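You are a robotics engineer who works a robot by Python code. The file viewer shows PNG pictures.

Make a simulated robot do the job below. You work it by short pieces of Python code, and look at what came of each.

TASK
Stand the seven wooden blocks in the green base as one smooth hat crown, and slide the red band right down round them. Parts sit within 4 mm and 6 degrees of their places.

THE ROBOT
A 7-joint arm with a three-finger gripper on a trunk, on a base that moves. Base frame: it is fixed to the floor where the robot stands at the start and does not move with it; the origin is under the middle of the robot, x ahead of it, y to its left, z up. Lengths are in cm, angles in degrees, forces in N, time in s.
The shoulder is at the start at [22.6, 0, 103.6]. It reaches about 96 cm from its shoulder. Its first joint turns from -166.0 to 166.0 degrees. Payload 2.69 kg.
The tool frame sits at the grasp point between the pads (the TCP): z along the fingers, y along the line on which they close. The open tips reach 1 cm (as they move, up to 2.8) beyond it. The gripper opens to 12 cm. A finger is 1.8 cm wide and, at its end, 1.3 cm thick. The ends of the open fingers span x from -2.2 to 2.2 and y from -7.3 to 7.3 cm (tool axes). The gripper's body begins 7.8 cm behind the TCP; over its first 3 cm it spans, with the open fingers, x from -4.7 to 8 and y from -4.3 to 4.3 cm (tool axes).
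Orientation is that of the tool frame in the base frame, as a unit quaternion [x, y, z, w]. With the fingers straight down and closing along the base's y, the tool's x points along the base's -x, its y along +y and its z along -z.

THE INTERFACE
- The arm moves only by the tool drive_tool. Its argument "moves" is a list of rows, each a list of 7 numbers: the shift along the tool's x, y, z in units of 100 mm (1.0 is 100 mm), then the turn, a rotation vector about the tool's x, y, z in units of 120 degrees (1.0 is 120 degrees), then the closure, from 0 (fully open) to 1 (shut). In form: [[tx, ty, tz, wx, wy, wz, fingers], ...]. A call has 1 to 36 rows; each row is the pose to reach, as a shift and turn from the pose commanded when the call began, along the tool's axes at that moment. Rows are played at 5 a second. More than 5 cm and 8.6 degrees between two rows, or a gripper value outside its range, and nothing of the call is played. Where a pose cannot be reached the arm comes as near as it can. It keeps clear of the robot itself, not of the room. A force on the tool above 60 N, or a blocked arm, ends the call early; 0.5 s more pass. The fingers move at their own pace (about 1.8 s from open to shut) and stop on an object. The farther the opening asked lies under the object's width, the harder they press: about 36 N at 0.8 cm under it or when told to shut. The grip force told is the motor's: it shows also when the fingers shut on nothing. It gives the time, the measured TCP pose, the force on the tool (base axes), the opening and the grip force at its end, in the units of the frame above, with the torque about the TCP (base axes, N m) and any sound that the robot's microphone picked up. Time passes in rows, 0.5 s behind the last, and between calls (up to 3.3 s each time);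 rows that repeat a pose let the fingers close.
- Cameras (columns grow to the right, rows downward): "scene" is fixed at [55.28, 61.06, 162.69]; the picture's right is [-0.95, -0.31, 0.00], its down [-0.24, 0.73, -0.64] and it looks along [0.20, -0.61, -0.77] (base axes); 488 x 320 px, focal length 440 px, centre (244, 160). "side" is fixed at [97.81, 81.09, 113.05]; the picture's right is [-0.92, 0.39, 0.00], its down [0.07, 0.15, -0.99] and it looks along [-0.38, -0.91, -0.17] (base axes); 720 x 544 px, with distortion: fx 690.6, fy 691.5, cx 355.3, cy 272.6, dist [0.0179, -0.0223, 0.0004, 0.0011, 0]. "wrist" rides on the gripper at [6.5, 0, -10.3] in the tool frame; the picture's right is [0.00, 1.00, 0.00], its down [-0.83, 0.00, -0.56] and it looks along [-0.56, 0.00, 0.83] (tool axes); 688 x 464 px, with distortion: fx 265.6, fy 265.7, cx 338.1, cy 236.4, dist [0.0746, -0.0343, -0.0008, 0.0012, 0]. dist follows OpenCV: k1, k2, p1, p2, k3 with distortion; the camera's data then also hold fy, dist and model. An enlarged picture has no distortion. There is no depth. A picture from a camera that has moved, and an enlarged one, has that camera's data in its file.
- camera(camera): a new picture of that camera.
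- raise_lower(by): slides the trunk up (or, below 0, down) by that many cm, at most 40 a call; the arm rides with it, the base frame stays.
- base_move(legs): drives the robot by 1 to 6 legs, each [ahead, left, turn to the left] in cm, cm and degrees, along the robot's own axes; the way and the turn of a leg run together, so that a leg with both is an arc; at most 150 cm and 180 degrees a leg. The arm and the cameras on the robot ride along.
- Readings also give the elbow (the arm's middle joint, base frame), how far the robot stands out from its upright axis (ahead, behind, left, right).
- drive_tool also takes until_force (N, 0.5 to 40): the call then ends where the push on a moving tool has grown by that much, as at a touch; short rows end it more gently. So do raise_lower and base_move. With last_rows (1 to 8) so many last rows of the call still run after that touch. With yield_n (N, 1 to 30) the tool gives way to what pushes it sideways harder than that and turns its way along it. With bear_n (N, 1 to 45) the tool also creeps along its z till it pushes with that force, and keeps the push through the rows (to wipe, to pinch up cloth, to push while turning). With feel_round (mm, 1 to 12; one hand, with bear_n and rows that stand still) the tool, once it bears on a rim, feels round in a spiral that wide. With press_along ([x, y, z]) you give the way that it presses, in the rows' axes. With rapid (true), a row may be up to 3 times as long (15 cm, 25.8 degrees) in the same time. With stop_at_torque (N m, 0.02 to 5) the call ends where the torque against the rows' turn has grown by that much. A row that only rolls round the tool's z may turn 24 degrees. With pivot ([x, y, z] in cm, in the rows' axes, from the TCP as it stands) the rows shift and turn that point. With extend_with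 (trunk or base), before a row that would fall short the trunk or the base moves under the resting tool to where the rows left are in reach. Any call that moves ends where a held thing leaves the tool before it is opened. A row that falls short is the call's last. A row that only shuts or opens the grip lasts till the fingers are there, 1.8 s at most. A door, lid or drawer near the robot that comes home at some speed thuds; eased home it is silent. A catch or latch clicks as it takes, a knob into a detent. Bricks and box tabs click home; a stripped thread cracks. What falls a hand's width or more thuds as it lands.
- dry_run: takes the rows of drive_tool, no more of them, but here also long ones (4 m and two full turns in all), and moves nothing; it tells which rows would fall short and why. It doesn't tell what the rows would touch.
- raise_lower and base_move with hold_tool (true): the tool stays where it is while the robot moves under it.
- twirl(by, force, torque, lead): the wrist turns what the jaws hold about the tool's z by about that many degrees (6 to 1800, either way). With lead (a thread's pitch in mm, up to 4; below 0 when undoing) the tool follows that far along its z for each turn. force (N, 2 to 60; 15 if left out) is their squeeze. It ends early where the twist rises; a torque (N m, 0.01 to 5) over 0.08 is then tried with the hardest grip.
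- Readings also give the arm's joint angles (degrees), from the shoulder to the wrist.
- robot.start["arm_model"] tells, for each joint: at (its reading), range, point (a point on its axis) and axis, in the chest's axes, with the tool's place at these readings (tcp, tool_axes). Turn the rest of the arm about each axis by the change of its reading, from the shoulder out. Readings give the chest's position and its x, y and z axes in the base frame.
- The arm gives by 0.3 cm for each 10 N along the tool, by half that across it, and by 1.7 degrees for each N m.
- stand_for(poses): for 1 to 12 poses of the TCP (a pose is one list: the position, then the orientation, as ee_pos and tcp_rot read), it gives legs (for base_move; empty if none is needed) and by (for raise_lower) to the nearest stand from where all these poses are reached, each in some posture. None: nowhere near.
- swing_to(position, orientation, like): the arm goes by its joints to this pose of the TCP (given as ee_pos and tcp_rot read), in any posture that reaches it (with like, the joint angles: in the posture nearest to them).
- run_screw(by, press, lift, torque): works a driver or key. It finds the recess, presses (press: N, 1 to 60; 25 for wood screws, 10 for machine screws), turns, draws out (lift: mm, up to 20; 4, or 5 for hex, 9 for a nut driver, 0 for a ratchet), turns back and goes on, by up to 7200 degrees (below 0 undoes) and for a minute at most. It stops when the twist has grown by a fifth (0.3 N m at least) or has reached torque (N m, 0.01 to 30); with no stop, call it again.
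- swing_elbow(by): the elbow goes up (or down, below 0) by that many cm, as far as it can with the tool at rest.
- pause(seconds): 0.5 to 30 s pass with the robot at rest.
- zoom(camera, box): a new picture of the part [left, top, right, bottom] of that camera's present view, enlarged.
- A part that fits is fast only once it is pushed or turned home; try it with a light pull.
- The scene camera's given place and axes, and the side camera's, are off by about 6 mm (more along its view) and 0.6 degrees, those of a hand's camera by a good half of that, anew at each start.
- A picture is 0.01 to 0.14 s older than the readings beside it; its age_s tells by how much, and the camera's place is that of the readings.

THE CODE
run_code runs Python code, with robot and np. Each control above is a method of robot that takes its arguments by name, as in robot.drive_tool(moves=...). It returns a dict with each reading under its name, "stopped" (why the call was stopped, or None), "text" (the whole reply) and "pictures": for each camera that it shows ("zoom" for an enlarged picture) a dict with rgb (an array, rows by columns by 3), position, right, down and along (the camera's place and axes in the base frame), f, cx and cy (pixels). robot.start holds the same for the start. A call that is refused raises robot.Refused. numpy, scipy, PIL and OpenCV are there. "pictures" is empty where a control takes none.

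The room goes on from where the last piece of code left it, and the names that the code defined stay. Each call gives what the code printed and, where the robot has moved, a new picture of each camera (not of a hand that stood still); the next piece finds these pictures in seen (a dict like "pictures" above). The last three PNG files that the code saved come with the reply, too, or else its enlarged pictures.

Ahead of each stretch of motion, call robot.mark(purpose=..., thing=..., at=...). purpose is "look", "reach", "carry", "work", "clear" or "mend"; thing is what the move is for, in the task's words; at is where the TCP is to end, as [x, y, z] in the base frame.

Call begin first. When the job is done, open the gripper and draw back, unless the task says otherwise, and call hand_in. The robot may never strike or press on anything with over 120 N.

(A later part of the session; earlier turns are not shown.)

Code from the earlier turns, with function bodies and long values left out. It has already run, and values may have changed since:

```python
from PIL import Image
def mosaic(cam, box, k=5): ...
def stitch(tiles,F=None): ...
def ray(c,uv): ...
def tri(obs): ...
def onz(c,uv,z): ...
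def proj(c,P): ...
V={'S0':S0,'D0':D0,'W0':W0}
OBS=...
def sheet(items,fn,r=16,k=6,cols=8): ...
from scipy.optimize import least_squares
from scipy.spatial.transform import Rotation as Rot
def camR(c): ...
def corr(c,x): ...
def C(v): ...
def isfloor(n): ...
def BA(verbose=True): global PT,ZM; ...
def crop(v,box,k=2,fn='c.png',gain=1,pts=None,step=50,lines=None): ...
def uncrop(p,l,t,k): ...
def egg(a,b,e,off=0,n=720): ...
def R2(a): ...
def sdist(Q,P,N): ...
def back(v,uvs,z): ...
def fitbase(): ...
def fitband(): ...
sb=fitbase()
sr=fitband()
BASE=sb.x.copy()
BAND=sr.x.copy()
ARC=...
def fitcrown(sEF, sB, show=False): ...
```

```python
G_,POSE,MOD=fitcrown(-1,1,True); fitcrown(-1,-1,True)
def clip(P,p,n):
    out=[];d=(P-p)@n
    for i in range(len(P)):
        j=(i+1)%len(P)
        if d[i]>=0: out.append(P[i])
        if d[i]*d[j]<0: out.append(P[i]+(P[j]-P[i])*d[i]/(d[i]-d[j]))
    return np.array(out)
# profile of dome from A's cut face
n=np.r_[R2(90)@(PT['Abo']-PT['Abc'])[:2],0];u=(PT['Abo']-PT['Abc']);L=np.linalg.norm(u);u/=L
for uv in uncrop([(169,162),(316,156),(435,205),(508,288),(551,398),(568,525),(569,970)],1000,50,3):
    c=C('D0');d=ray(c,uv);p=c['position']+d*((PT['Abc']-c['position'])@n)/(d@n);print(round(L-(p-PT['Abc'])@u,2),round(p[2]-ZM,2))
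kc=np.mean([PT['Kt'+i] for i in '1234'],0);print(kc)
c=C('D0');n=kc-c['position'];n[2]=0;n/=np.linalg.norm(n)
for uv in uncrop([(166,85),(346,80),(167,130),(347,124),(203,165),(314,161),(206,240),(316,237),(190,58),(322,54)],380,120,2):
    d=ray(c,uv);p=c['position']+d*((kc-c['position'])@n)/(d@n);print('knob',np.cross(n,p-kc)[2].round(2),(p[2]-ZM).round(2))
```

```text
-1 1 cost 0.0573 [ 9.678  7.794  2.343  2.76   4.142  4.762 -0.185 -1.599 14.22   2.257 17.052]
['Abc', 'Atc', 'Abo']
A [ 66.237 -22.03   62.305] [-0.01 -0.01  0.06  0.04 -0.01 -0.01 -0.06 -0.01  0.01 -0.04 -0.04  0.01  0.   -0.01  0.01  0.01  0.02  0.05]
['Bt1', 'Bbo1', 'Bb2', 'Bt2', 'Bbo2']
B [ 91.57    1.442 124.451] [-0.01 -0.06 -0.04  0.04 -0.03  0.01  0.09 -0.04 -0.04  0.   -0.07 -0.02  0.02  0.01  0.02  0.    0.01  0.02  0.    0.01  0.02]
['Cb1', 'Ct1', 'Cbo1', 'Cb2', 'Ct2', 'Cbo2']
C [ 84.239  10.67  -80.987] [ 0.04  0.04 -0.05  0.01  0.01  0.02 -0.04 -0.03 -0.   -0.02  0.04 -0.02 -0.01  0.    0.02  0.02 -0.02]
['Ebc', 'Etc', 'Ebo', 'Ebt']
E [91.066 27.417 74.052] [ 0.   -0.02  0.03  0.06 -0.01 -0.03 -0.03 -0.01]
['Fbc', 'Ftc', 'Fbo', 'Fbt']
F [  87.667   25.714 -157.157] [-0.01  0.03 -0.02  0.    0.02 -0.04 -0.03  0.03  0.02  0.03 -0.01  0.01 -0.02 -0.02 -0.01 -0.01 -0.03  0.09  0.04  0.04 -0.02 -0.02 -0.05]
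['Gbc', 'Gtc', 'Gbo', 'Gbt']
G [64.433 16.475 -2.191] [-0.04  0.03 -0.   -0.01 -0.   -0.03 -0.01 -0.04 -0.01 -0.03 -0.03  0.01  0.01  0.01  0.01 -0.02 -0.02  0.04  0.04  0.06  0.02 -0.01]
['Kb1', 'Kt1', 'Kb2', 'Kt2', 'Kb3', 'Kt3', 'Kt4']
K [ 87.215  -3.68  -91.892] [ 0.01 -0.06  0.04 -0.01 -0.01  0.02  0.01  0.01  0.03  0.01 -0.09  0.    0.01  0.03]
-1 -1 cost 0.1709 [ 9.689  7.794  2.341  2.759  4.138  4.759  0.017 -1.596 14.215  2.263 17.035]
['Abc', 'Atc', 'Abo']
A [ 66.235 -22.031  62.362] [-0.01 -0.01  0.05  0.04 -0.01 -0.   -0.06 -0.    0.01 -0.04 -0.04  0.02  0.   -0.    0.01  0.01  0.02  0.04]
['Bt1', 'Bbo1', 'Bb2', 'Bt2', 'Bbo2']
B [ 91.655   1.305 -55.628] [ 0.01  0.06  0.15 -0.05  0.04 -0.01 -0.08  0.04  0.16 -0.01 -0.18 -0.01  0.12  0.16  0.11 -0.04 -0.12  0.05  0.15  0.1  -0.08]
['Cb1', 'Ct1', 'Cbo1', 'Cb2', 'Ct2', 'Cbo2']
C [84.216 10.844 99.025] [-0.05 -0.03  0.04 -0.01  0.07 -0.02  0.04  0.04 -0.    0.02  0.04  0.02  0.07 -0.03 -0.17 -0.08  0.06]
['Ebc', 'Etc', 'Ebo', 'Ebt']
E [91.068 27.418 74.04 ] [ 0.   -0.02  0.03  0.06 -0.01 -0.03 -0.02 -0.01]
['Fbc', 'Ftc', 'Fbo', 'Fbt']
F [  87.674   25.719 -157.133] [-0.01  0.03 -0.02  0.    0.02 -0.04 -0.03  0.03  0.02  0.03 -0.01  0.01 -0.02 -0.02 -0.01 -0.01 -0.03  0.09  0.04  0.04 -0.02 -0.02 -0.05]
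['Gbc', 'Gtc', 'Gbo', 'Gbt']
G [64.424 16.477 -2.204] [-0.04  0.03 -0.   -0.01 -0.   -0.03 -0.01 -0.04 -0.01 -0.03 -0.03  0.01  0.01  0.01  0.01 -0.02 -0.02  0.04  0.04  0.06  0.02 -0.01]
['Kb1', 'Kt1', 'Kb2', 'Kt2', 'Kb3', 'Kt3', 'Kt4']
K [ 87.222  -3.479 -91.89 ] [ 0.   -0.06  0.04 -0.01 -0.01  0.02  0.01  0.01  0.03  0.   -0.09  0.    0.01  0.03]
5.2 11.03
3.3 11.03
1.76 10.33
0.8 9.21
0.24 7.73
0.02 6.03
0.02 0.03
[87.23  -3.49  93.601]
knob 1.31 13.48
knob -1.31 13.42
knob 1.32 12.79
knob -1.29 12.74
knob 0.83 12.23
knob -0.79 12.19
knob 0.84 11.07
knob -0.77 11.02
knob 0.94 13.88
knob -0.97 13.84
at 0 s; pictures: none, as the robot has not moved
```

```python
G_,POSE,MOD=fitcrown(-1,1)
print('table edge',back('S0',[(1050,1320),(1330,830),(1597,355)],ZM-0.3),'back edge',back('S0',[(0,625),(685,0)],ZM-0.3))
AM=robot.start['arm_model']
def Rtool(psi):
    p=np.radians(psi); y=np.array([np.cos(p),np.sin(p),0]); z=np.array([0,0,-1.]); return np.stack([np.cross(y,z),y,z],1)
def FK(q,chest=(12.62,-0.13,103.68),hd=0):
    R=Rot.from_euler('z',hd,degrees=True).as_matrix();t=np.array(chest,float);pts=[];ax=[]
    for i in range(7):
        p=np.array(AM['point'][i]);a=np.array(AM['axis'][i]);a=a/np.linalg.norm(a)
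        pts.append(R@p+t);ax.append(R@a)
        Ri=Rot.from_rotvec(a*np.radians(q[i]-AM['at'][i])).as_matrix()
        t=t+R@(p-Ri@p);R=R@Ri
    return R@np.array(AM['tcp'])+t,R@np.array(AM['tool_axes']).T,np.array(pts),np.array(ax)
RNG=np.array(AM['range'])
def IK(q,p,Rg,chest,hd=0,it=30):
    q=np.array(q,float)
    for _ in range(it):
        t,R,pts,ax=FK(q,chest,hd); e=np.r_[(p-t)/30,Rot.from_matrix(Rg@R.T).as_rotvec()]
        if np.linalg.norm(e)<1e-4:break
        J=np.vstack([np.cross(ax,t-pts).T/30,ax.T]); q+=np.degrees(J.T@np.linalg.solve(J@J.T+1e-4*np.eye(6),e)); q[:6]=q[:6].clip(RNG[:6,0],RNG[:6,1])
    return q
print(FK(np.zeros(7))[2])
# grasp: local xy of TCP, yaw of tool y relative to crown x
GR={'G':((3.5,4.87),-90),'A':((-2.2,5.2),-90),'E':((-3.4,-5.18),90),'F':((1.9,-5.1),90),'B':((6.96,0),0),'C':((-7.15,0),180),'K':((-.185,0),90)}
def gp(k,pose,z): return np.r_[pose[:2]+R2(pose[2])@GR[k][0],z],pose[2]+GR[k][1]
ps=[]
for k in 'GAFEBC':
    a=gp(k,POSE[k],ZM+6);b=gp(k,BASE[:3],ZM+6.8);print(k,a,b)
    ps+=[list(a[0]+[0,0,13*(k=='E')])+list(Rot.from_matrix(Rtool(a[1])).as_quat()),list(b[0])+list(Rot.from_matrix(Rtool(b[1])).as_quat())]
print(robot.stand_for(poses=ps))
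def rowto(p0,R0,p,R,c): return [*(R0.T@(p-p0)/10),*(np.degrees(Rot.from_matrix(R0.T@R).as_rotvec())/120),c]
p0=np.array(robot.start['ee_pos']);R0=Rot.from_quat(robot.start['tcp_rot']).as_matrix()
print(robot.dry_run(moves=[rowto(p0,R0,np.array([60,22,105]),Rtool(0),0),rowto(p0,R0,np.array([68,21,100]),Rtool(-92),0),rowto(p0,R0,np.array([68,21,88.5]),Rtool(-92),0),rowto(p0,R0,np.array([66,0.5,92]),Rtool(-191.7),0)]))
```

```text
-1 1 cost 0.0573 [ 9.678  7.794  2.343  2.76   4.142  4.762 -0.185 -1.599 14.22   2.257 17.052]
table edge [[ 60.116  31.568]
 [ 54.419   7.226]
 [ 46.969 -25.463]] back edge [[115.68   14.954]
 [103.003 -39.301]]
[[ 22.62   -0.13  113.68 ]
 [ 22.62   -0.13  103.68 ]
 [ 22.619  -0.13   92.88 ]
 [ 26.148  -0.127  67.685]
 [ 22.619  -0.13   56.166]
 [ 22.608  -0.131  31.693]
 [ 22.604  -0.131  24.693]]
G (array([68.117, 21.207, 88.569]), np.float64(-92.19124192917472)) (array([75.301, -1.462, 89.369]), np.float64(-191.66485739777409))
A (array([ 60.61 , -21.561,  88.569]), np.float64(-27.695387357837568)) (array([76.777,  4.054, 89.369]), np.float64(-191.66485739777409))
F (array([83.936, 29.677, 88.569]), np.float64(-67.15659754666504)) (array([65.861,  2.121, 89.369]), np.float64(-11.664857397774071))
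E (array([95.112, 22.724, 88.569]), np.float64(164.0524138199941)) (array([66.854,  7.328, 89.369]), np.float64(-11.664857397774071))
B (array([87.633,  7.182, 88.569]), np.float64(124.45062402200273)) (array([69.832, -3.866, 89.369]), np.float64(-101.66485739777407))
C (array([83.118, 17.732, 88.569]), np.float64(99.01342360962659)) (array([72.685,  9.953, 89.369]), np.float64(78.33514260222593))
{'stopped': None, 'text': 'legs: [[15.0, 7.5, 0.0]]\nby: 0.0', 'legs': [[15.0, 7.5, 0.0]], 'by': 0.0, 'pictures': {}}
{'stopped': None, 'text': 'would fall short: row 2, 3, 4 (row 2: joint 6, 7 at its end (1 is at the shoulder); short by 3.8 cm and 104.0 degrees; another posture of the arm reaches the last pose; with extend_with the robot looks for a place from which the rows are in reach)', 'would fall short': 'row 2, 3, 4 (row 2: joint 6, 7 at its end (1 is at the shoulder); short by 3.8 cm and 104.0 degrees; another posture of the arm reaches the last pose; with extend_with the robot looks for a place from which the rows are in reach)', 'pictures': {}}
at 0 s; pictures: scene, wrist, side
```

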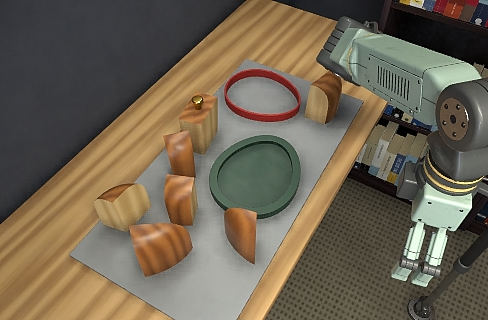

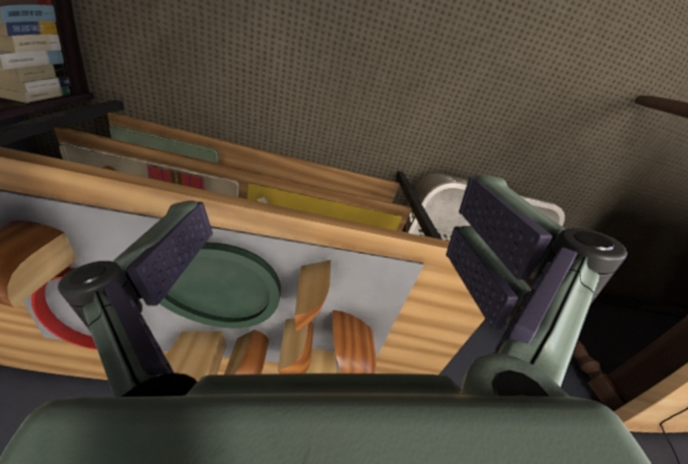

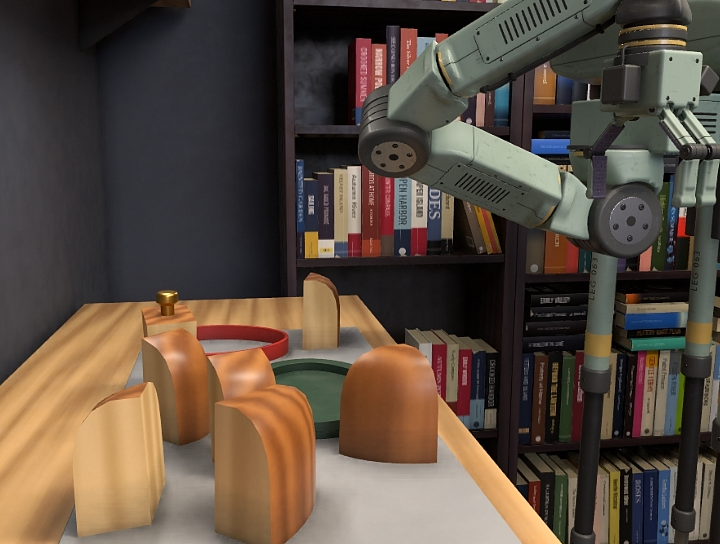

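```python
def sim(seq,bx,by,hd=0,pr=True):
    chest=np.r_[np.array([bx,by])+R2(hd)@[12.62,-0.13],103.68]
    q=np.array(AM['at']);p,_,_,_=FK(q,chest,hd);ps=90+hd
    for n,pg,pp in seq:
        N=12
        for i in range(1,N+1): q=IK(q,p+(pg-p)*i/N,Rtool(ps+(pp-ps)*i/N),chest,hd)
        t,R,pts,_=FK(q,chest,hd);p,ps=pg,pp
        if n: print(n,q.round(0),'elb',pts[3].round(0),'err',np.linalg.norm(t-pg).round(1))
PSI={'G':(-92.2,-191.7),'A':(-27.7,-191.7),'F':(-67.2,-11.7),'E':(-195.95,-11.7),'C':(99,78.3),'B':(124.45,-101.7)}
seq=[]
for k in 'GAFECB':
    a=gp(k,POSE[k],ZM+6)[0];b=gp(k,BASE[:3],ZM+6.8)[0];u=np.array([0,0,13.]);s,g=PSI[k]
    seq+=[('',a+u,s),(k+' pick',a,s),(k+' lift',a+u,s),(k+' over',b+u,g),(k+' put',b,g),('',b+u,g)]
for b in[(14,5,0),(13,-2,0)]: print(b);sim(seq,*b)
z=robot.zoom(camera='side',box=[560,30,720,230])
z=robot.zoom(camera='scene',box=[360,170,488,300])
```

```text
(14, 5, 0)
G pick [ 42. 119. -88. 131. -66.  73.  88.] elb [ 63. -13. 121.] err 0.0
G lift [ 46. 124. -70. 121. -51.  87.  82.] elb [ 59. -14. 125.] err 0.0
G over [ 77. 124. -74. 114. -53.  89. 143.] elb [ 46. -23. 125.] err 0.0
G put [ 74. 118. -89. 124. -66.  76. 148.] elb [ 49. -25. 120.] err 0.0
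A pick [110.  83. -72. 130. -83. 108. -42.] elb [ 27. -30. 101.] err 0.0
A lift [106.  95. -57. 121. -67. 115. -41.] elb [ 30. -30. 109.] err 0.0
A over [ 68. 124. -75. 112. -53.  89. 150.] elb [ 51. -21. 125.] err 0.0
A put [ 65. 117. -90. 122. -66.  76. 156.] elb [ 53. -23. 120.] err 0.0
F pick [ 20. 101. -88.  94. -79.  92.  52.] elb [ 71.  -4. 110.] err 0.0
F lift [ 18. 110. -79.  86. -71. 102.  49.] elb [ 70.  -2. 117.] err 0.0
F over [ 68.  95. -51. 130. -59. 115.  -7.] elb [ 53. -27. 109.] err 0.0
F put [ 72.  83. -68. 141. -78. 109.  -9.] elb [ 51. -28. 100.] err 0.0
E pick [  18.  114. -110.   74.  -61.   79.  155.] elb [ 69.  -2. 117.] err 0.0
E lift [  16.  122. -105.   64.  -55.   92.  150.] elb [ 67.  -0. 122.] err 0.0
E over [ 61. 101. -55. 129. -58. 109.  -2.] elb [ 56. -24. 112.] err 0.0
E put [ 64.  91. -72. 139. -76. 101.  -2.] elb [ 55. -26. 105.] err 0.0
C pick [  36.   86.  -74.  106.  -90.  106. -119.] elb [ 68. -13. 102.] err 0.0
C lift [  32.   96.  -64.   97.  -79.  115. -120.] elb [ 68. -11. 109.] err 0.0
C over [ 50.  96. -57. 119. -67. 115. -92.] elb [ 62. -20. 109.] err 0.0
C put [ 54.  85. -71. 129. -82. 108. -93.] elb [ 61. -22. 102.] err 0.0
B pick [  46.   86.  -74.  100.  -91.  106. -161.] elb [ 64. -18. 102.] err 0.0
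B lift [  42.   97.  -65.   91.  -82.  115. -162.] elb [ 65. -16. 109.] err 0.0
B over [ 86. 117. -65. 122. -55.  94.  55.] elb [ 42. -26. 121.] err 0.0
B put [ 84. 110. -82. 132. -70.  82.  60.] elb [ 43. -28. 117.] err 0.0
(13, -2, 0)
G pick [ 28. 117. -91. 122. -67.  75.  93.] elb [ 66. -14. 120.] err 0.0
G lift [ 31. 124. -76. 113. -54.  88.  88.] elb [ 62. -15. 125.] err 0.0
G over [ 67. 124. -75. 113. -53.  89. 153.] elb [ 50. -28. 125.] err 0.0
G put [ 63. 117. -90. 123. -66.  76. 158.] elb [ 53. -29. 120.] err 0.0
A pick [103.  82. -71. 137. -81. 109. -28.] elb [ 31. -38. 100.] err 0.0
A lift [ 99.  94. -54. 127. -63. 115. -26.] elb [ 33. -38. 108.] err 0.0
A over [ 56. 124. -77. 110. -54.  89. 159.] elb [ 55. -25. 124.] err 0.0
A put [ 53. 117. -91. 119. -66.  76. 164.] elb [ 58. -26. 120.] err 0.0
F pick [  9. 100. -89.  83. -80.  92.  52.] elb [ 71.  -4. 110.] err 0.0
F lift [  6. 109. -82.  74. -73. 103.  49.] elb [ 70.  -2. 116.] err 0.0
F over [ 54.  96. -53. 128. -60. 114.   4.] elb [ 59. -29. 109.] err 0.0
F put [ 58.  84. -69. 139. -78. 108.   3.] elb [ 57. -31. 101.] err 0.0
E pick [   8.  109. -107.   63.  -66.   84.  157.] elb [ 70.  -3. 114.] err 0.0
E lift [   4.  117. -103.   51.  -61.   97.  152.] elb [ 68.  -1. 119.] err 0.0
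E over [ 48. 101. -57. 125. -60. 109.   8.] elb [ 61. -26. 113.] err 0.0
E put [ 50.  91. -73. 135. -77. 101.   8.] elb [ 61. -28. 106.] err 0.0
C pick [  25.   86.  -74.   99.  -92.  106. -116.] elb [ 70. -14. 102.] err 0.0
C lift [  21.   97.  -65.   90.  -82.  115. -117.] elb [ 70. -12. 109.] err 0.0
C over [ 38.  97. -59. 115. -70. 115. -85.] elb [ 66. -22. 110.] err 0.0
C put [ 42.  85. -72. 124. -84. 107. -86.] elb [ 65. -24. 102.] err 0.0
B pick [  36.   86.  -74.   96.  -92.  106. -156.] elb [ 67. -21. 102.] err 0.0
B lift [  32.   97.  -65.   87.  -84.  115. -157.] elb [ 67. -18. 110.] err 0.0
B over [ 74. 116. -65. 122. -55.  95.  68.] elb [ 48. -32. 121.] err 0.0
B put [ 72. 109. -81. 132. -70.  84.  72.] elb [ 49. -33. 116.] err 0.0
at 0 s; pictures: 045_zoom.png, 046_zoom.png
```

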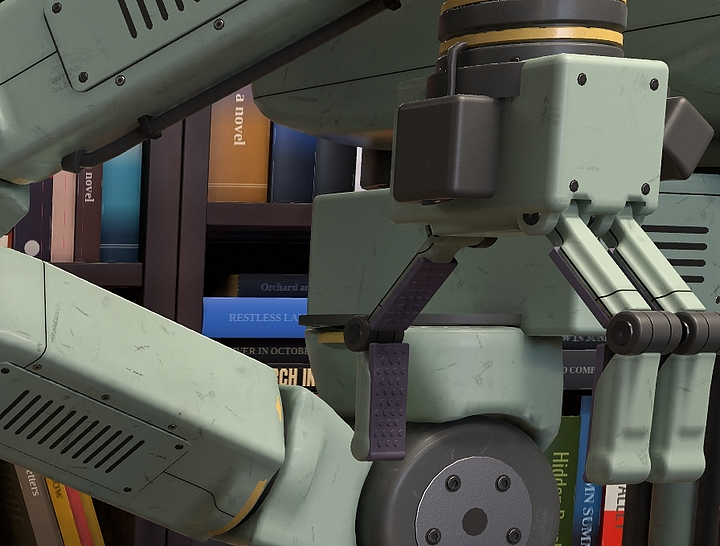

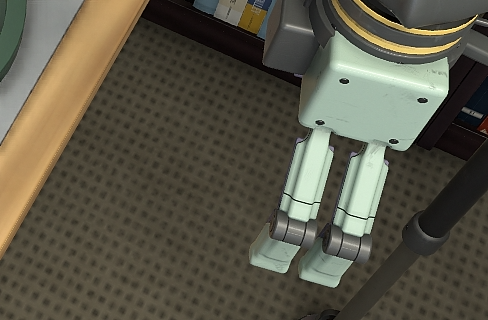

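```python
V['Dg']=robot.zoom(camera='side',box=[560,30,720,230])['pictures']['zoom']
V['Sg']=z['pictures']['zoom']
def onplane(v,uv,p,n):
    c=C(v);d=ray(c,uv);return c['position']+d*((p-c['position'])@n)/(d@n)
for nm,uv,x in [('knuckle1',(357,332),-1.05),('pad bottom',(370,459),-.85),('pad bottom+',(405,459),.85),('pad top',(374,346),-.85),('prox lo',(384,323),-.8),('prox hi',(425,262),-.8),('pivot2',(531,220),-2.6),('knuckle2',(622,331),-2.35),('kn2top',(624,311),-2.35),('prox2 hi',(549,251),-2.1),('prox2 lo',(604,326),-2.1),('tip2',(587,476),-2.2),('body',(520,231),-2.6)]:
    P=onplane('Dg',uv,p0+R0[:,0]*x,R0[:,0]);print(nm,R0.T@(P-p0))
for nm,uv in [('pad a',(806,129)),('pad b',(847,257)),('pad c',(636,532)),('pad d',(520,385))]:
    P=onplane('W0',uv,p0-R0[:,1]*6.0,R0[:,1]);print(nm,R0.T@(P-p0))
for nm,d,s in [('s1',(578,85),(344,81)),('s2',(654,83),(423,100)),('s3',(574,187),(320,123)),('s4',(648,183),(393,141))]:
    P,e=tri([(C('Dg'),d),(C('Sg'),s)]);print(nm,R0.T@(P-p0),e)
```

```text
knuckle1 [-1.05  -7.612 -4.087]
pad bottom [-0.85  -6.645  1.086]
pad bottom+ [ 0.85  -6.489  1.117]
pad top [-0.85  -6.787 -3.518]
prox lo [-0.8   -6.337 -4.442]
prox hi [-0.8   -4.23  -6.793]
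pivot2 [-2.6    2.843 -7.965]
knuckle2 [-2.35   6.961 -4.052]
kn2top [-2.35   6.979 -4.72 ]
prox2 hi [-2.1    3.28  -6.875]
prox2 lo [-2.1    5.956 -4.227]
tip2 [-2.2    5.809  0.948]
body [-2.6    2.366 -7.607]
pad a [ 0.88  -6.     0.618]
pad b [-0.906 -6.     0.659]
pad c [-0.681 -6.    -3.973]
pad d [ 1.237 -6.    -4.266]
s1 [ -1.985   3.995 -12.481] [0.046 0.046]
s2 [  1.386   4.154 -12.7  ] [0.037 0.037]
s3 [-2.008  4.141 -9.025] [0.024 0.024]
s4 [ 1.291  4.289 -9.256] [0.01 0.01]
at 0 s; pictures: 047_zoom.png
```

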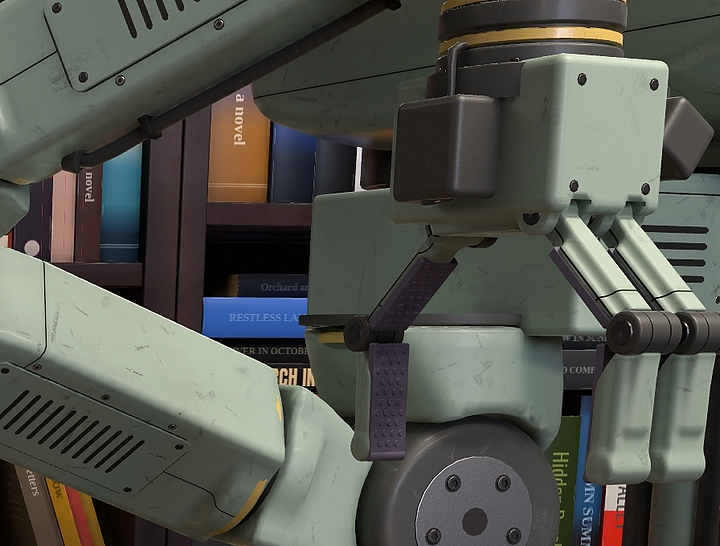

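```python
from scipy.spatial import ConvexHull, HalfspaceIntersection, cKDTree
from scipy.interpolate import PchipInterpolator
H=11.03
def build():
    a,b,w0,w1,k0,k1,kc,c1,m1,c2,m2=G_
    P,_=egg(a,b,.15,n=48)
    prof=[(0,0),(0,6.03),(.22,7.73),(.78,9.21),(1.72,10.33),(3.22,H)]
    pts=np.vstack([np.c_[P*(1-i/7.75),np.full(len(P),z)] for i,z in prof])
    eq=np.unique(ConvexHull(pts).equations.round(5),axis=0)
    def pl(n,p): n=np.array(n,float);n/=np.linalg.norm(n);return np.r_[n,-n@np.array(p)]
    side=lambda s:pl([0,s,-(w1-w0)/H],[0,s*w0,0]); end=lambda s:pl([s,0,-(k1-k0)/H],[kc+s*k0,0,0])
    cut=lambda s,c,m:pl([np.cos(np.radians(m)),np.sin(np.radians(m)),0],[c,s*w0,0])
    ex={'G':[-side(1),-cut(1,c2,m2)],'A':[-side(1),cut(1,c2,m2)],'F':[-side(-1),-cut(-1,c1,m1)],'E':[-side(-1),cut(-1,c1,m1)],'B':[side(1),side(-1),-end(1)],'C':[side(1),side(-1),-end(-1)],'K':[side(1),side(-1),end(1),end(-1)]}
    out={}
    for k in ex:
        hs=HalfspaceIntersection(np.vstack([eq,ex[k]]),np.r_[GR[k][0],3]);v=np.unique(hs.intersections.round(3),axis=0);h=ConvexHull(v)
        s=[]
        for t in v[h.simplices]:
            for i in range(3):
                n=int(np.linalg.norm(t[i]-t[i-1])/0.7)+2;s.append(np.linspace(t[i],t[i-1],n))
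        s=np.vstack(s);s=s[np.unique((s/0.6).round(),axis=0,return_index=True)[1]]
        loops=[]
        for e in ex[k]+[np.array([0,0,-1,0]),np.array([0,0,1,-H])]:
            f=v[np.abs(v@e[:3]+e[3])<4e-3];u=np.linalg.svd(f-f.mean(0))[2];f=f[ConvexHull((f-f.mean(0))@u[:2].T).vertices];loops.append(np.vstack([f,f[:1]]))
        out[k]=dict(v=v,eq=np.unique(h.equations.round(3),axis=0),pts=np.vstack([v,s]),loops=loops,hull=h)
    return out
BL=build()
def T2(pose,z): T=np.eye(4);T[:2,:2]=R2(pose[2]);T[:3,3]=[pose[0],pose[1],z];return T
def ap(T,P): return np.asarray(P)@T[:3,:3].T+T[:3,3]
def TT(p,R): T=np.eye(4);T[:3,:3]=R;T[:3,3]=p;return T
TB={k:T2(POSE[k],ZM) for k in POSE}
def boxpts(x,y,z,s=0.6):
    g=np.meshgrid(*[np.linspace(a,b,int(abs(b-a)/s)+2) for a,b in(x,y,z)]);return np.stack([i.ravel() for i in g],1)
def grippts(w):
    yk=w/2+1;zk=-7.95+np.sqrt(5.66**2-(yk-2.9)**2);o=[]
    for s,xh in((1,2.2),(-1,.9)):
        o+=[boxpts((-xh,xh),(s*w/2,s*(w/2+1.4)),(zk,zk+5.05)),boxpts((-xh-.2,xh+.2),(s*(yk-.75),s*(yk+.75)),(zk-.75,zk+.75))]
        for f in np.linspace(0,1,8): o.append(boxpts((-xh,xh),(s*(2.9+f*(yk-2.9)-.7),s*(2.9+f*(yk-2.9)+.7)),(-7.95+f*(zk+7.95),)*2))
    o+=[boxpts((-4.7,8),(-4.3,4.3),(-7.8,-7.9),1)]
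    return np.vstack(o)
def ringd(P,x,h,w):
    E,N=egg(x[3],x[4],x[5]);L=(P[:,:2]-x[:2])@R2(x[2]);i=cKDTree(E).query(L)[1];d=((L-E[i])*N[i]).sum(1)
    return np.maximum(np.maximum(-d,d-w),P[:,2]-ZM-h).min()
HELD=None
def clearance(path,skip=()):
    best={}
    for j in range(len(path)):
      for f in ([.5,1] if j else [1]):
        p,R,w=path[j]
        if f<1: p=(p+path[j-1][0])/2;R=Rot.from_matrix([R,path[j-1][1]]).mean().as_matrix()
        T=TT(p,R);sets={'grip':ap(T,grippts(HELD[2] if HELD else w))}
        if HELD: sets['held']=ap(T@HELD[1],BL[HELD[0]]['pts'])
        for s,P in sets.items():
            d={k:(ap(np.linalg.inv(TB[k]),P)@BL[k]['eq'][:,:3].T+BL[k]['eq'][:,3]).max(1).min() for k in TB if k not in skip and not(HELD and k==HELD[0])}
            d['rim']=ringd(P,BASE,BASE[7],BASE[6])
            if not(HELD and HELD[0]=='band'): d['band']=ringd(P,BAND,BAND[7],BAND[6])
            for k,x in d.items():
                if x<best.get((s,k),(2.5,))[0]: best[(s,k)]=(round(float(x),2),j+1)
    return best
ST=robot.start
def pose(): return np.array(ST['ee_pos']),Rot.from_quat(ST['tcp_rot']).as_matrix()
PSInow=90.
def psi_of(R,near): a=np.degrees(np.arctan2(R[1,1],R[0,1]));return a+360*round((near-a)/360)
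Wcmd=12.
def plan(keys,start=None):
    # keys: (row, x,y,z, psi, opening); None = free
    p,R=pose();ps=psi_of(R,PSInow);w=Wcmd
    if start: p,ps,w=start;R=Rtool(ps)
    dR=Rot.from_matrix(Rtool(ps).T@R).as_rotvec()
    K=[(0,*p,ps,w)]+[tuple(k) for k in keys];N=K[-1][0];cols=[]
    for j in range(1,6):
        t=[k[0] for k in K if k[j] is not None];y=[k[j] for k in K if k[j] is not None]
        cols.append(PchipInterpolator([-1]+t+[N+1],[y[0]]+y+[y[-1]])(np.arange(1,N+1)))
    X=np.array(cols).T;d=np.diff(np.vstack([K[0][1:],X]),axis=0)
    print('rows',N,'max step',np.linalg.norm(d[:,:3],axis=1).max().round(2),np.abs(d[:,3]).max().round(2))
    return [(x[:3],Rtool(x[3])@Rot.from_rotvec(dR*(1-(i+1)/N)).as_matrix(),x[4]) for i,x in enumerate(X)],X[-1,3]
def clos(w): return float(np.clip(1-w/12,0,1))
def show():
    p,R=pose();print('stopped',ST['stopped'],'pos',p,'psi',round(psi_of(R,PSInow),2),'tilt',np.degrees(R[:2,2]),'w',ST['gripper_width'],'gf',ST['gripper_force'],'F',ST['ft_force'],'Tq',ST['wrist_torque'],'\n q',ST['joint angles'],'elb',ST['elbow'],{k:v for k,v in ST.items() if k not in robot.start})
def go(pl,**kw):
    global ST,PSInow,Wcmd
    path,ps=pl;p,R=pose()
    ST=robot.drive_tool(moves=[[float(v) for v in rowto(p,R,a,b,clos(w))] for a,b,w in path],**kw);PSInow=ps;Wcmd=path[-1][2];show()
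robot.mark(purpose='reach',thing='wooden blocks',at=[55.9,29.1,109])
ST=robot.base_move(legs=[[14,4,0]]);print(ST['text'])
```

```text
time: 1.6
ee_pos: [55.91, 28.94, 108.96]
tcp_rot: [0.001, 1.0, 0.0, 0.0]
ft_force: [-0.1, 0.5, -0.1]
wrist_torque: [0.01, -0.01, -0.05]
gripper_width: 12.01
gripper_force: 0.0
joint angles: [10.4, 106.2, -49.8, 118.7, -53.6, 114.2, -57.8]
elbow: [70.38, 0.26, 115.84]
trunk travel left (down, up): [-61.3, 0.0]
robot x, y, heading: [14.25, 3.92, -0.2]
stands out: [64.0, 30.6, 33.2, 30.6]
chest position: [26.51, 3.93, 103.57]
chest axes: [[1.0, -0.0021, -0.0005], [0.0021, 1.0, -0.0001], [0.0005, 0.0001, 1.0]]
at 2 s; pictures: scene, wrist, side
```

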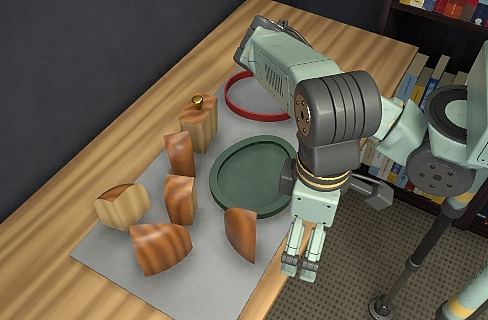

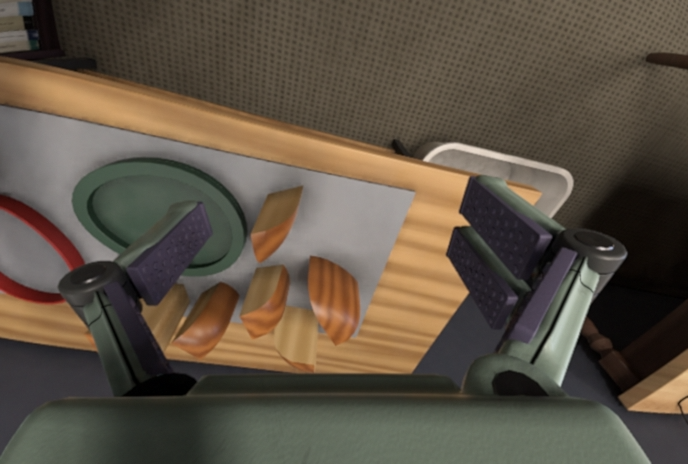

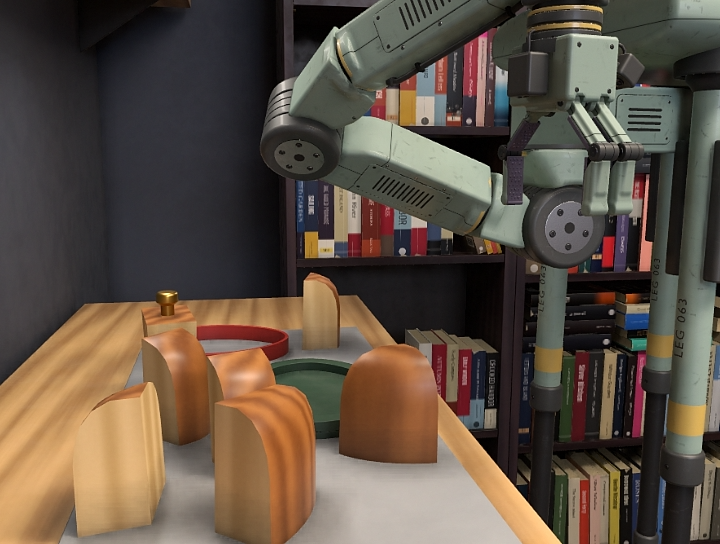

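```python
TV={'W0':TT(p0,R0),'Sg':TT(p0,R0),'Dg':TT(p0,R0)}
def grab(name,box,k=4,F=None,save=True):
    cam={'S':'scene','D':'side','W':'wrist'}[name[0]]
    V[name]=stitch(mosaic(cam,box,k),F);TV[name]=TT(*pose())
    if save: Image.fromarray(V[name]['rgb']).save(name+'.png')
grab('W1',[60,150,380,380],4,1060)
pg,psg=gp('G',POSE['G'],ZM+6.5)
pl=plan([(2,None,None,None,80,None),(18,pg[0]-1.2,pg[1]+.8,102,None,None),(23,None,None,None,psg+10,7.8),(25,pg[0],pg[1],98,psg,7.8)])
print(clearance(pl[0]))
p,R=pose();print(robot.dry_run(moves=[[float(v) for v in rowto(p,R,a,b,clos(w))] for a,b,w in pl[0]])['text'])
print([np.round(rowto(p,R,a,b,clos(w)),2) for a,b,w in pl[0][-3:]])
```

```text
rows 25 max step 1.12 8.73
{('grip', 'G'): (2.01, 25)}
would fall short: row 25 (row 25: joint 6, 7 at its end (1 is at the shoulder); short by 0.2 cm and 86.0 degrees; another posture of the arm reaches the last pose; with extend_with the robot looks for a place from which the rows are in reach)
[array([-1.21, -0.76,  1.04,  0.  ,  0.  ,  1.43,  0.35]), array([-1.22, -0.77,  1.08,  0.  ,  0.  ,  1.49,  0.35]), array([-1.22, -0.77,  1.1 , -0.  , -0.  , -1.48,  0.35])]
at 2 s; pictures: scene, wrist, side, W1.png
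```

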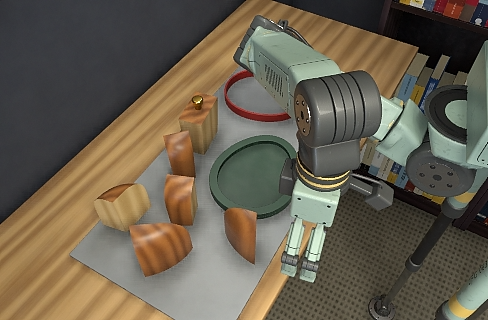

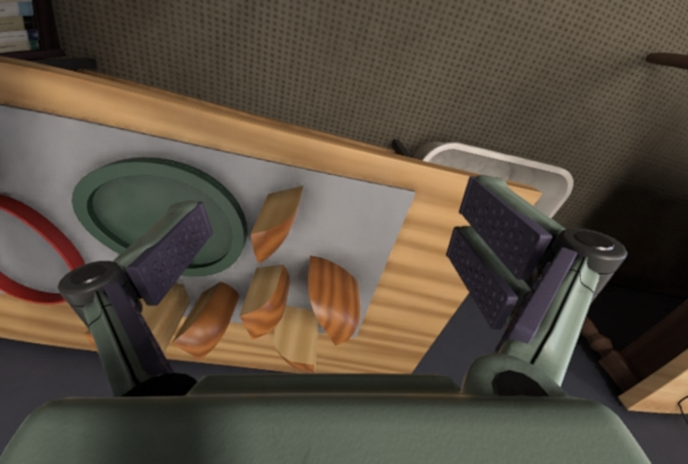

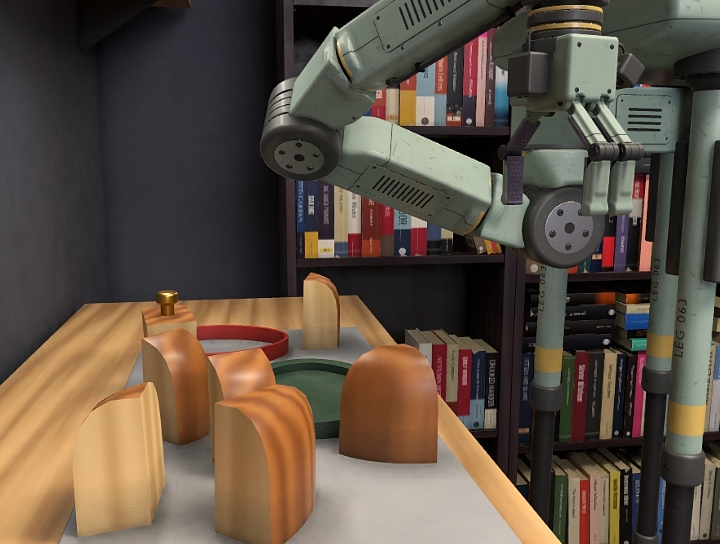

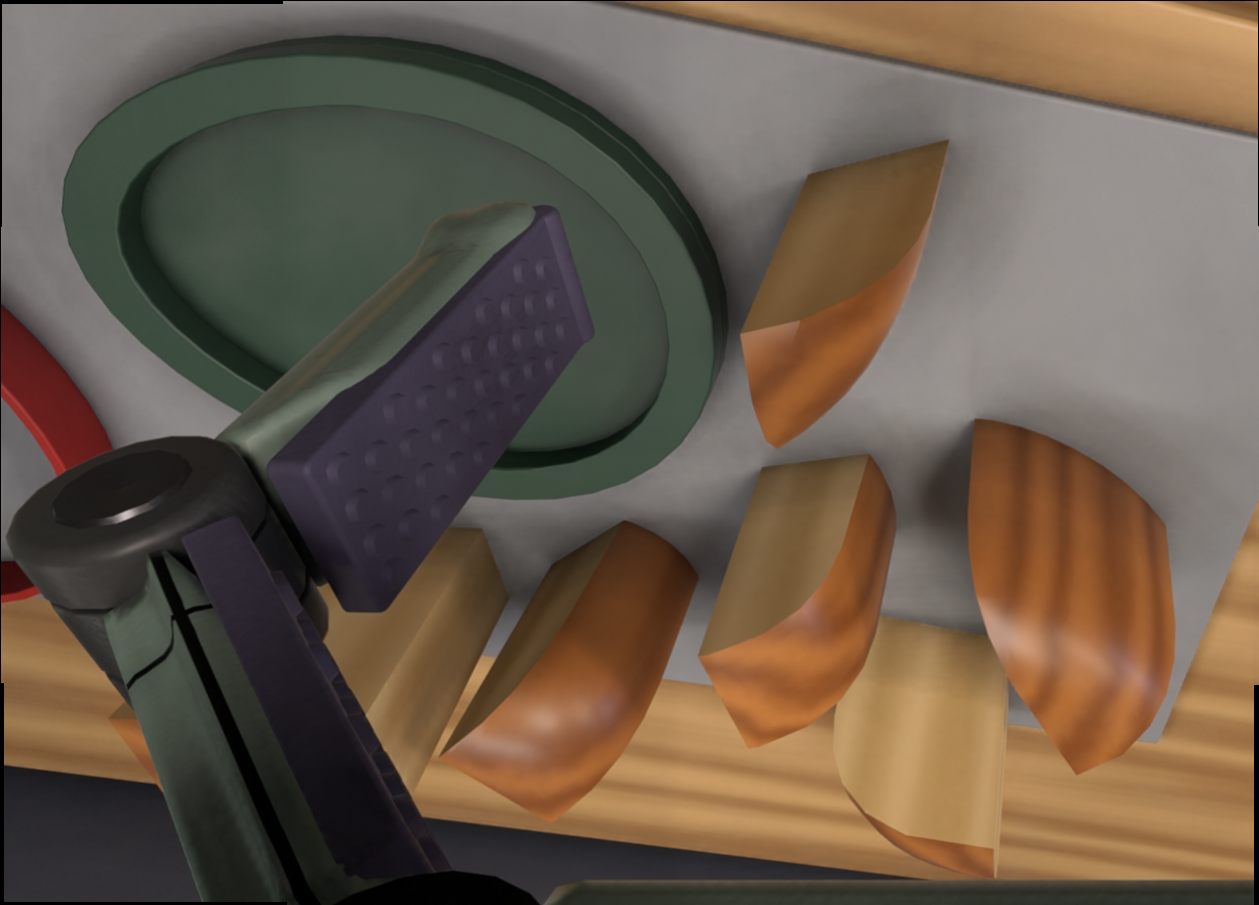

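```python
def addobs(v,d):
    for n,uv in d.items(): OBS.setdefault(n,{})[v]=uv
addobs('W1',{'Gbo':(949,139.5),'Gbc':(808,175),'Gtc':(740.5,334),'Cb2':(762,467),'Cbo2':(869,454),'Ct2':(699,657),'Ct1':(750,748),'Fbt':(975,418),'Fbo':(1165.5,526),'Ftc':(1076,774),'Bbo2':(624,520),'Bbo1':(698.5,576),'Bb2':(551,565),'Bt2':(440,756),'Bt1':(552,822),'Kb2':(482,529),'Kb1':(508,595),'Etc':(994,849),'Ebt':(882,617),'Kt3':(108,718)})
def refit():
    global BASE,BAND,G_,POSE,MOD,BL
    BASE=fitbase().x.copy();BAND=fitband().x.copy();G_,POSE,MOD=fitcrown(-1,1);BL=build()
    for k in POSE:
        if k not in MOVED: TB[k]=T2(POSE[k],ZM)
    print(POSE)
MOVED=set()
BA(False);refit()
def rows(path):
    p,R=pose();out=[];prev=np.zeros(3)
    for a,b,w in path:
        r=np.array(rowto(p,R,a,b,clos(w)));v=r[3:6];n=np.linalg.norm(v)
        if n>1e-6:
            alt=v*(n-3)/n
            if np.linalg.norm(alt-prev)<np.linalg.norm(v-prev): r[3:6]=alt
        prev=r[3:6].copy();out.append([float(x) for x in r])
    return out
def go(pl,check=True,**kw):
    global ST,PSInow,Wcmd
    path,ps=pl;m=rows(path)
    if check:
        d=robot.dry_run(moves=m);print(d['text'])
        if 'row' in str(d.get('would fall short','')): raise RuntimeError('short')
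    ST=robot.drive_tool(moves=m,**kw);PSInow=ps;Wcmd=path[-1][2];show()
pg,psg=gp('G',POSE['G'],ZM+6.5)
pl=plan([(2,None,None,None,80,None),(19,pg[0]-1.2,pg[1]+.8,102,None,None),(24,None,None,None,psg+10,7.8),(26,pg[0],pg[1],98,psg,7.8)])
robot.mark(purpose='reach',thing='short side block (front, far side)',at=list(pg))
go(pl)
```

```text
{'S': array([ 0.071,  0.269, -0.742, -0.635,  0.048,  0.587]), 'D': array([-0.25 ,  0.167,  0.451, -0.089, -0.107, -0.109]), 'W': array([-0.031,  0.027, -0.127, -0.247,  0.093,  0.177])} ZM 82.56577677800189 sd [0.235 0.243 0.353 0.15  0.136 0.134 0.261 0.248 0.372 0.049 0.17  0.09  0.198 0.191 0.255 0.113 0.138 0.132 0.286] pt sd [0.285 0.378 0.287] cost 71.60705885631779
PV {'W0': array([-0.016,  0.015, -0.009, -0.056, -0.03 ,  0.035]), 'W1': array([ 0.015, -0.015,  0.008,  0.037,  0.038, -0.022])}
rms 1.7481072593908813 [('Ebt', 'S0', array([-2.03 ,  3.109])), ('Ebt', 'W1', array([-21.539,  -4.947]))]
[  71.184    2.855 -101.78     9.946    8.032    0.15     1.798    1.898    0.758] 0.02161179654680777 0.06775993805583765
[ 77.228 -22.383 166.435   9.957   8.038   0.149   0.463   2.299] 0.02789270362597242 0.07894687821370083
-1 1 cost 0.0508 [ 9.696  7.809  2.351  2.766  4.144  4.762 -0.203 -1.659 14.339  2.255 17.069]
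{'A': array([ 66.125, -22.139,  62.128]), 'B': array([ 91.561,   1.321, 124.578]), 'C': array([ 84.24 ,  10.551, -81.003]), 'E': array([91.131, 27.405, 73.736]), 'F': array([  87.673,   25.596, -157.231]), 'G': array([64.416, 16.403, -2.255]), 'K': array([ 87.17 ,  -3.865, -91.925])}
rows 26 max step 1.06 8.24
every row is in reach
stopped None pos [68.11 21.16 97.98] psi -92.18 tilt [-0.112  0.117] w 7.83 gf 0.0 F [-0.7, -0.3, 0.9] Tq [-0.01, -0.01, -0.05] 
 q [39.2, 110.2, -69.9, 123.9, -61.9, 94.1, 91.5] elb [64.64, -14.53, 117.01] {"joints allow a turn about the tool's z of": [80.0, -270.0]}
at 7 s; pictures: scene, wrist, side
```

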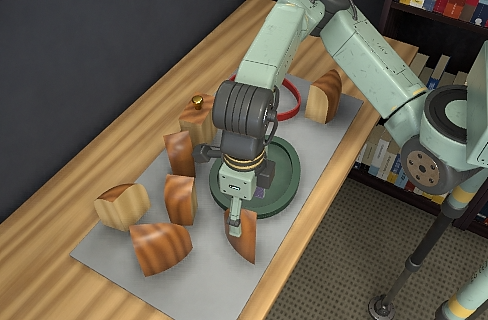

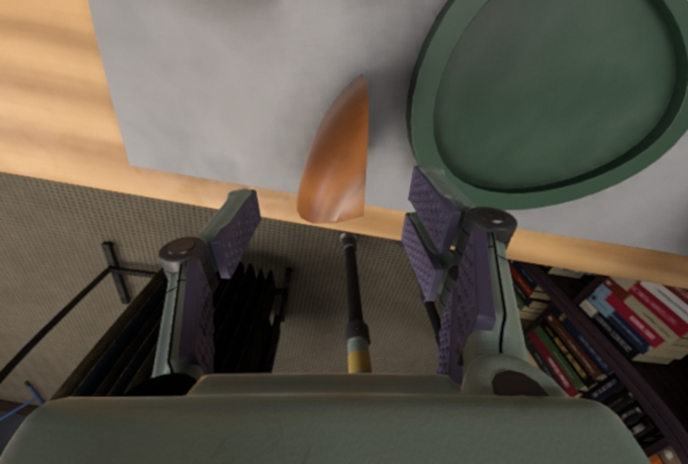

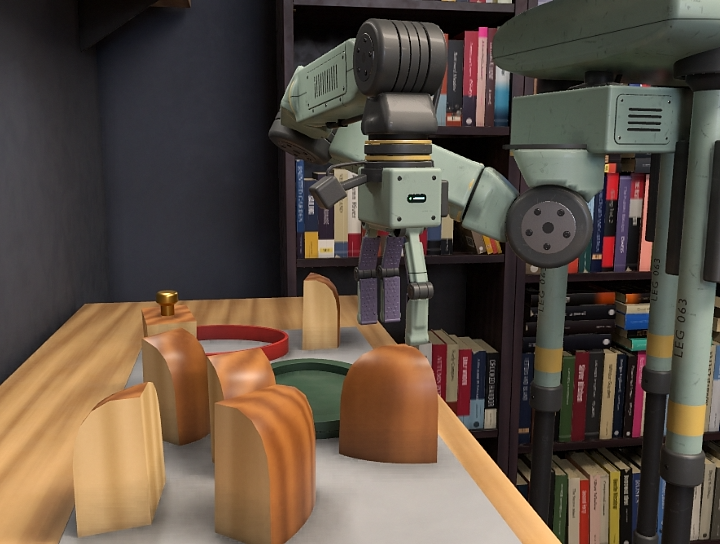

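```python
del OBS['Ebt']['W1']
grab('W2',[100,0,688,260],3,800)
grab('D2',[300,140,480,400],4)
grab('S2',[190,60,360,270],5)
```

```text
at 7 s; pictures: W2.png, D2.png, S2.png
```

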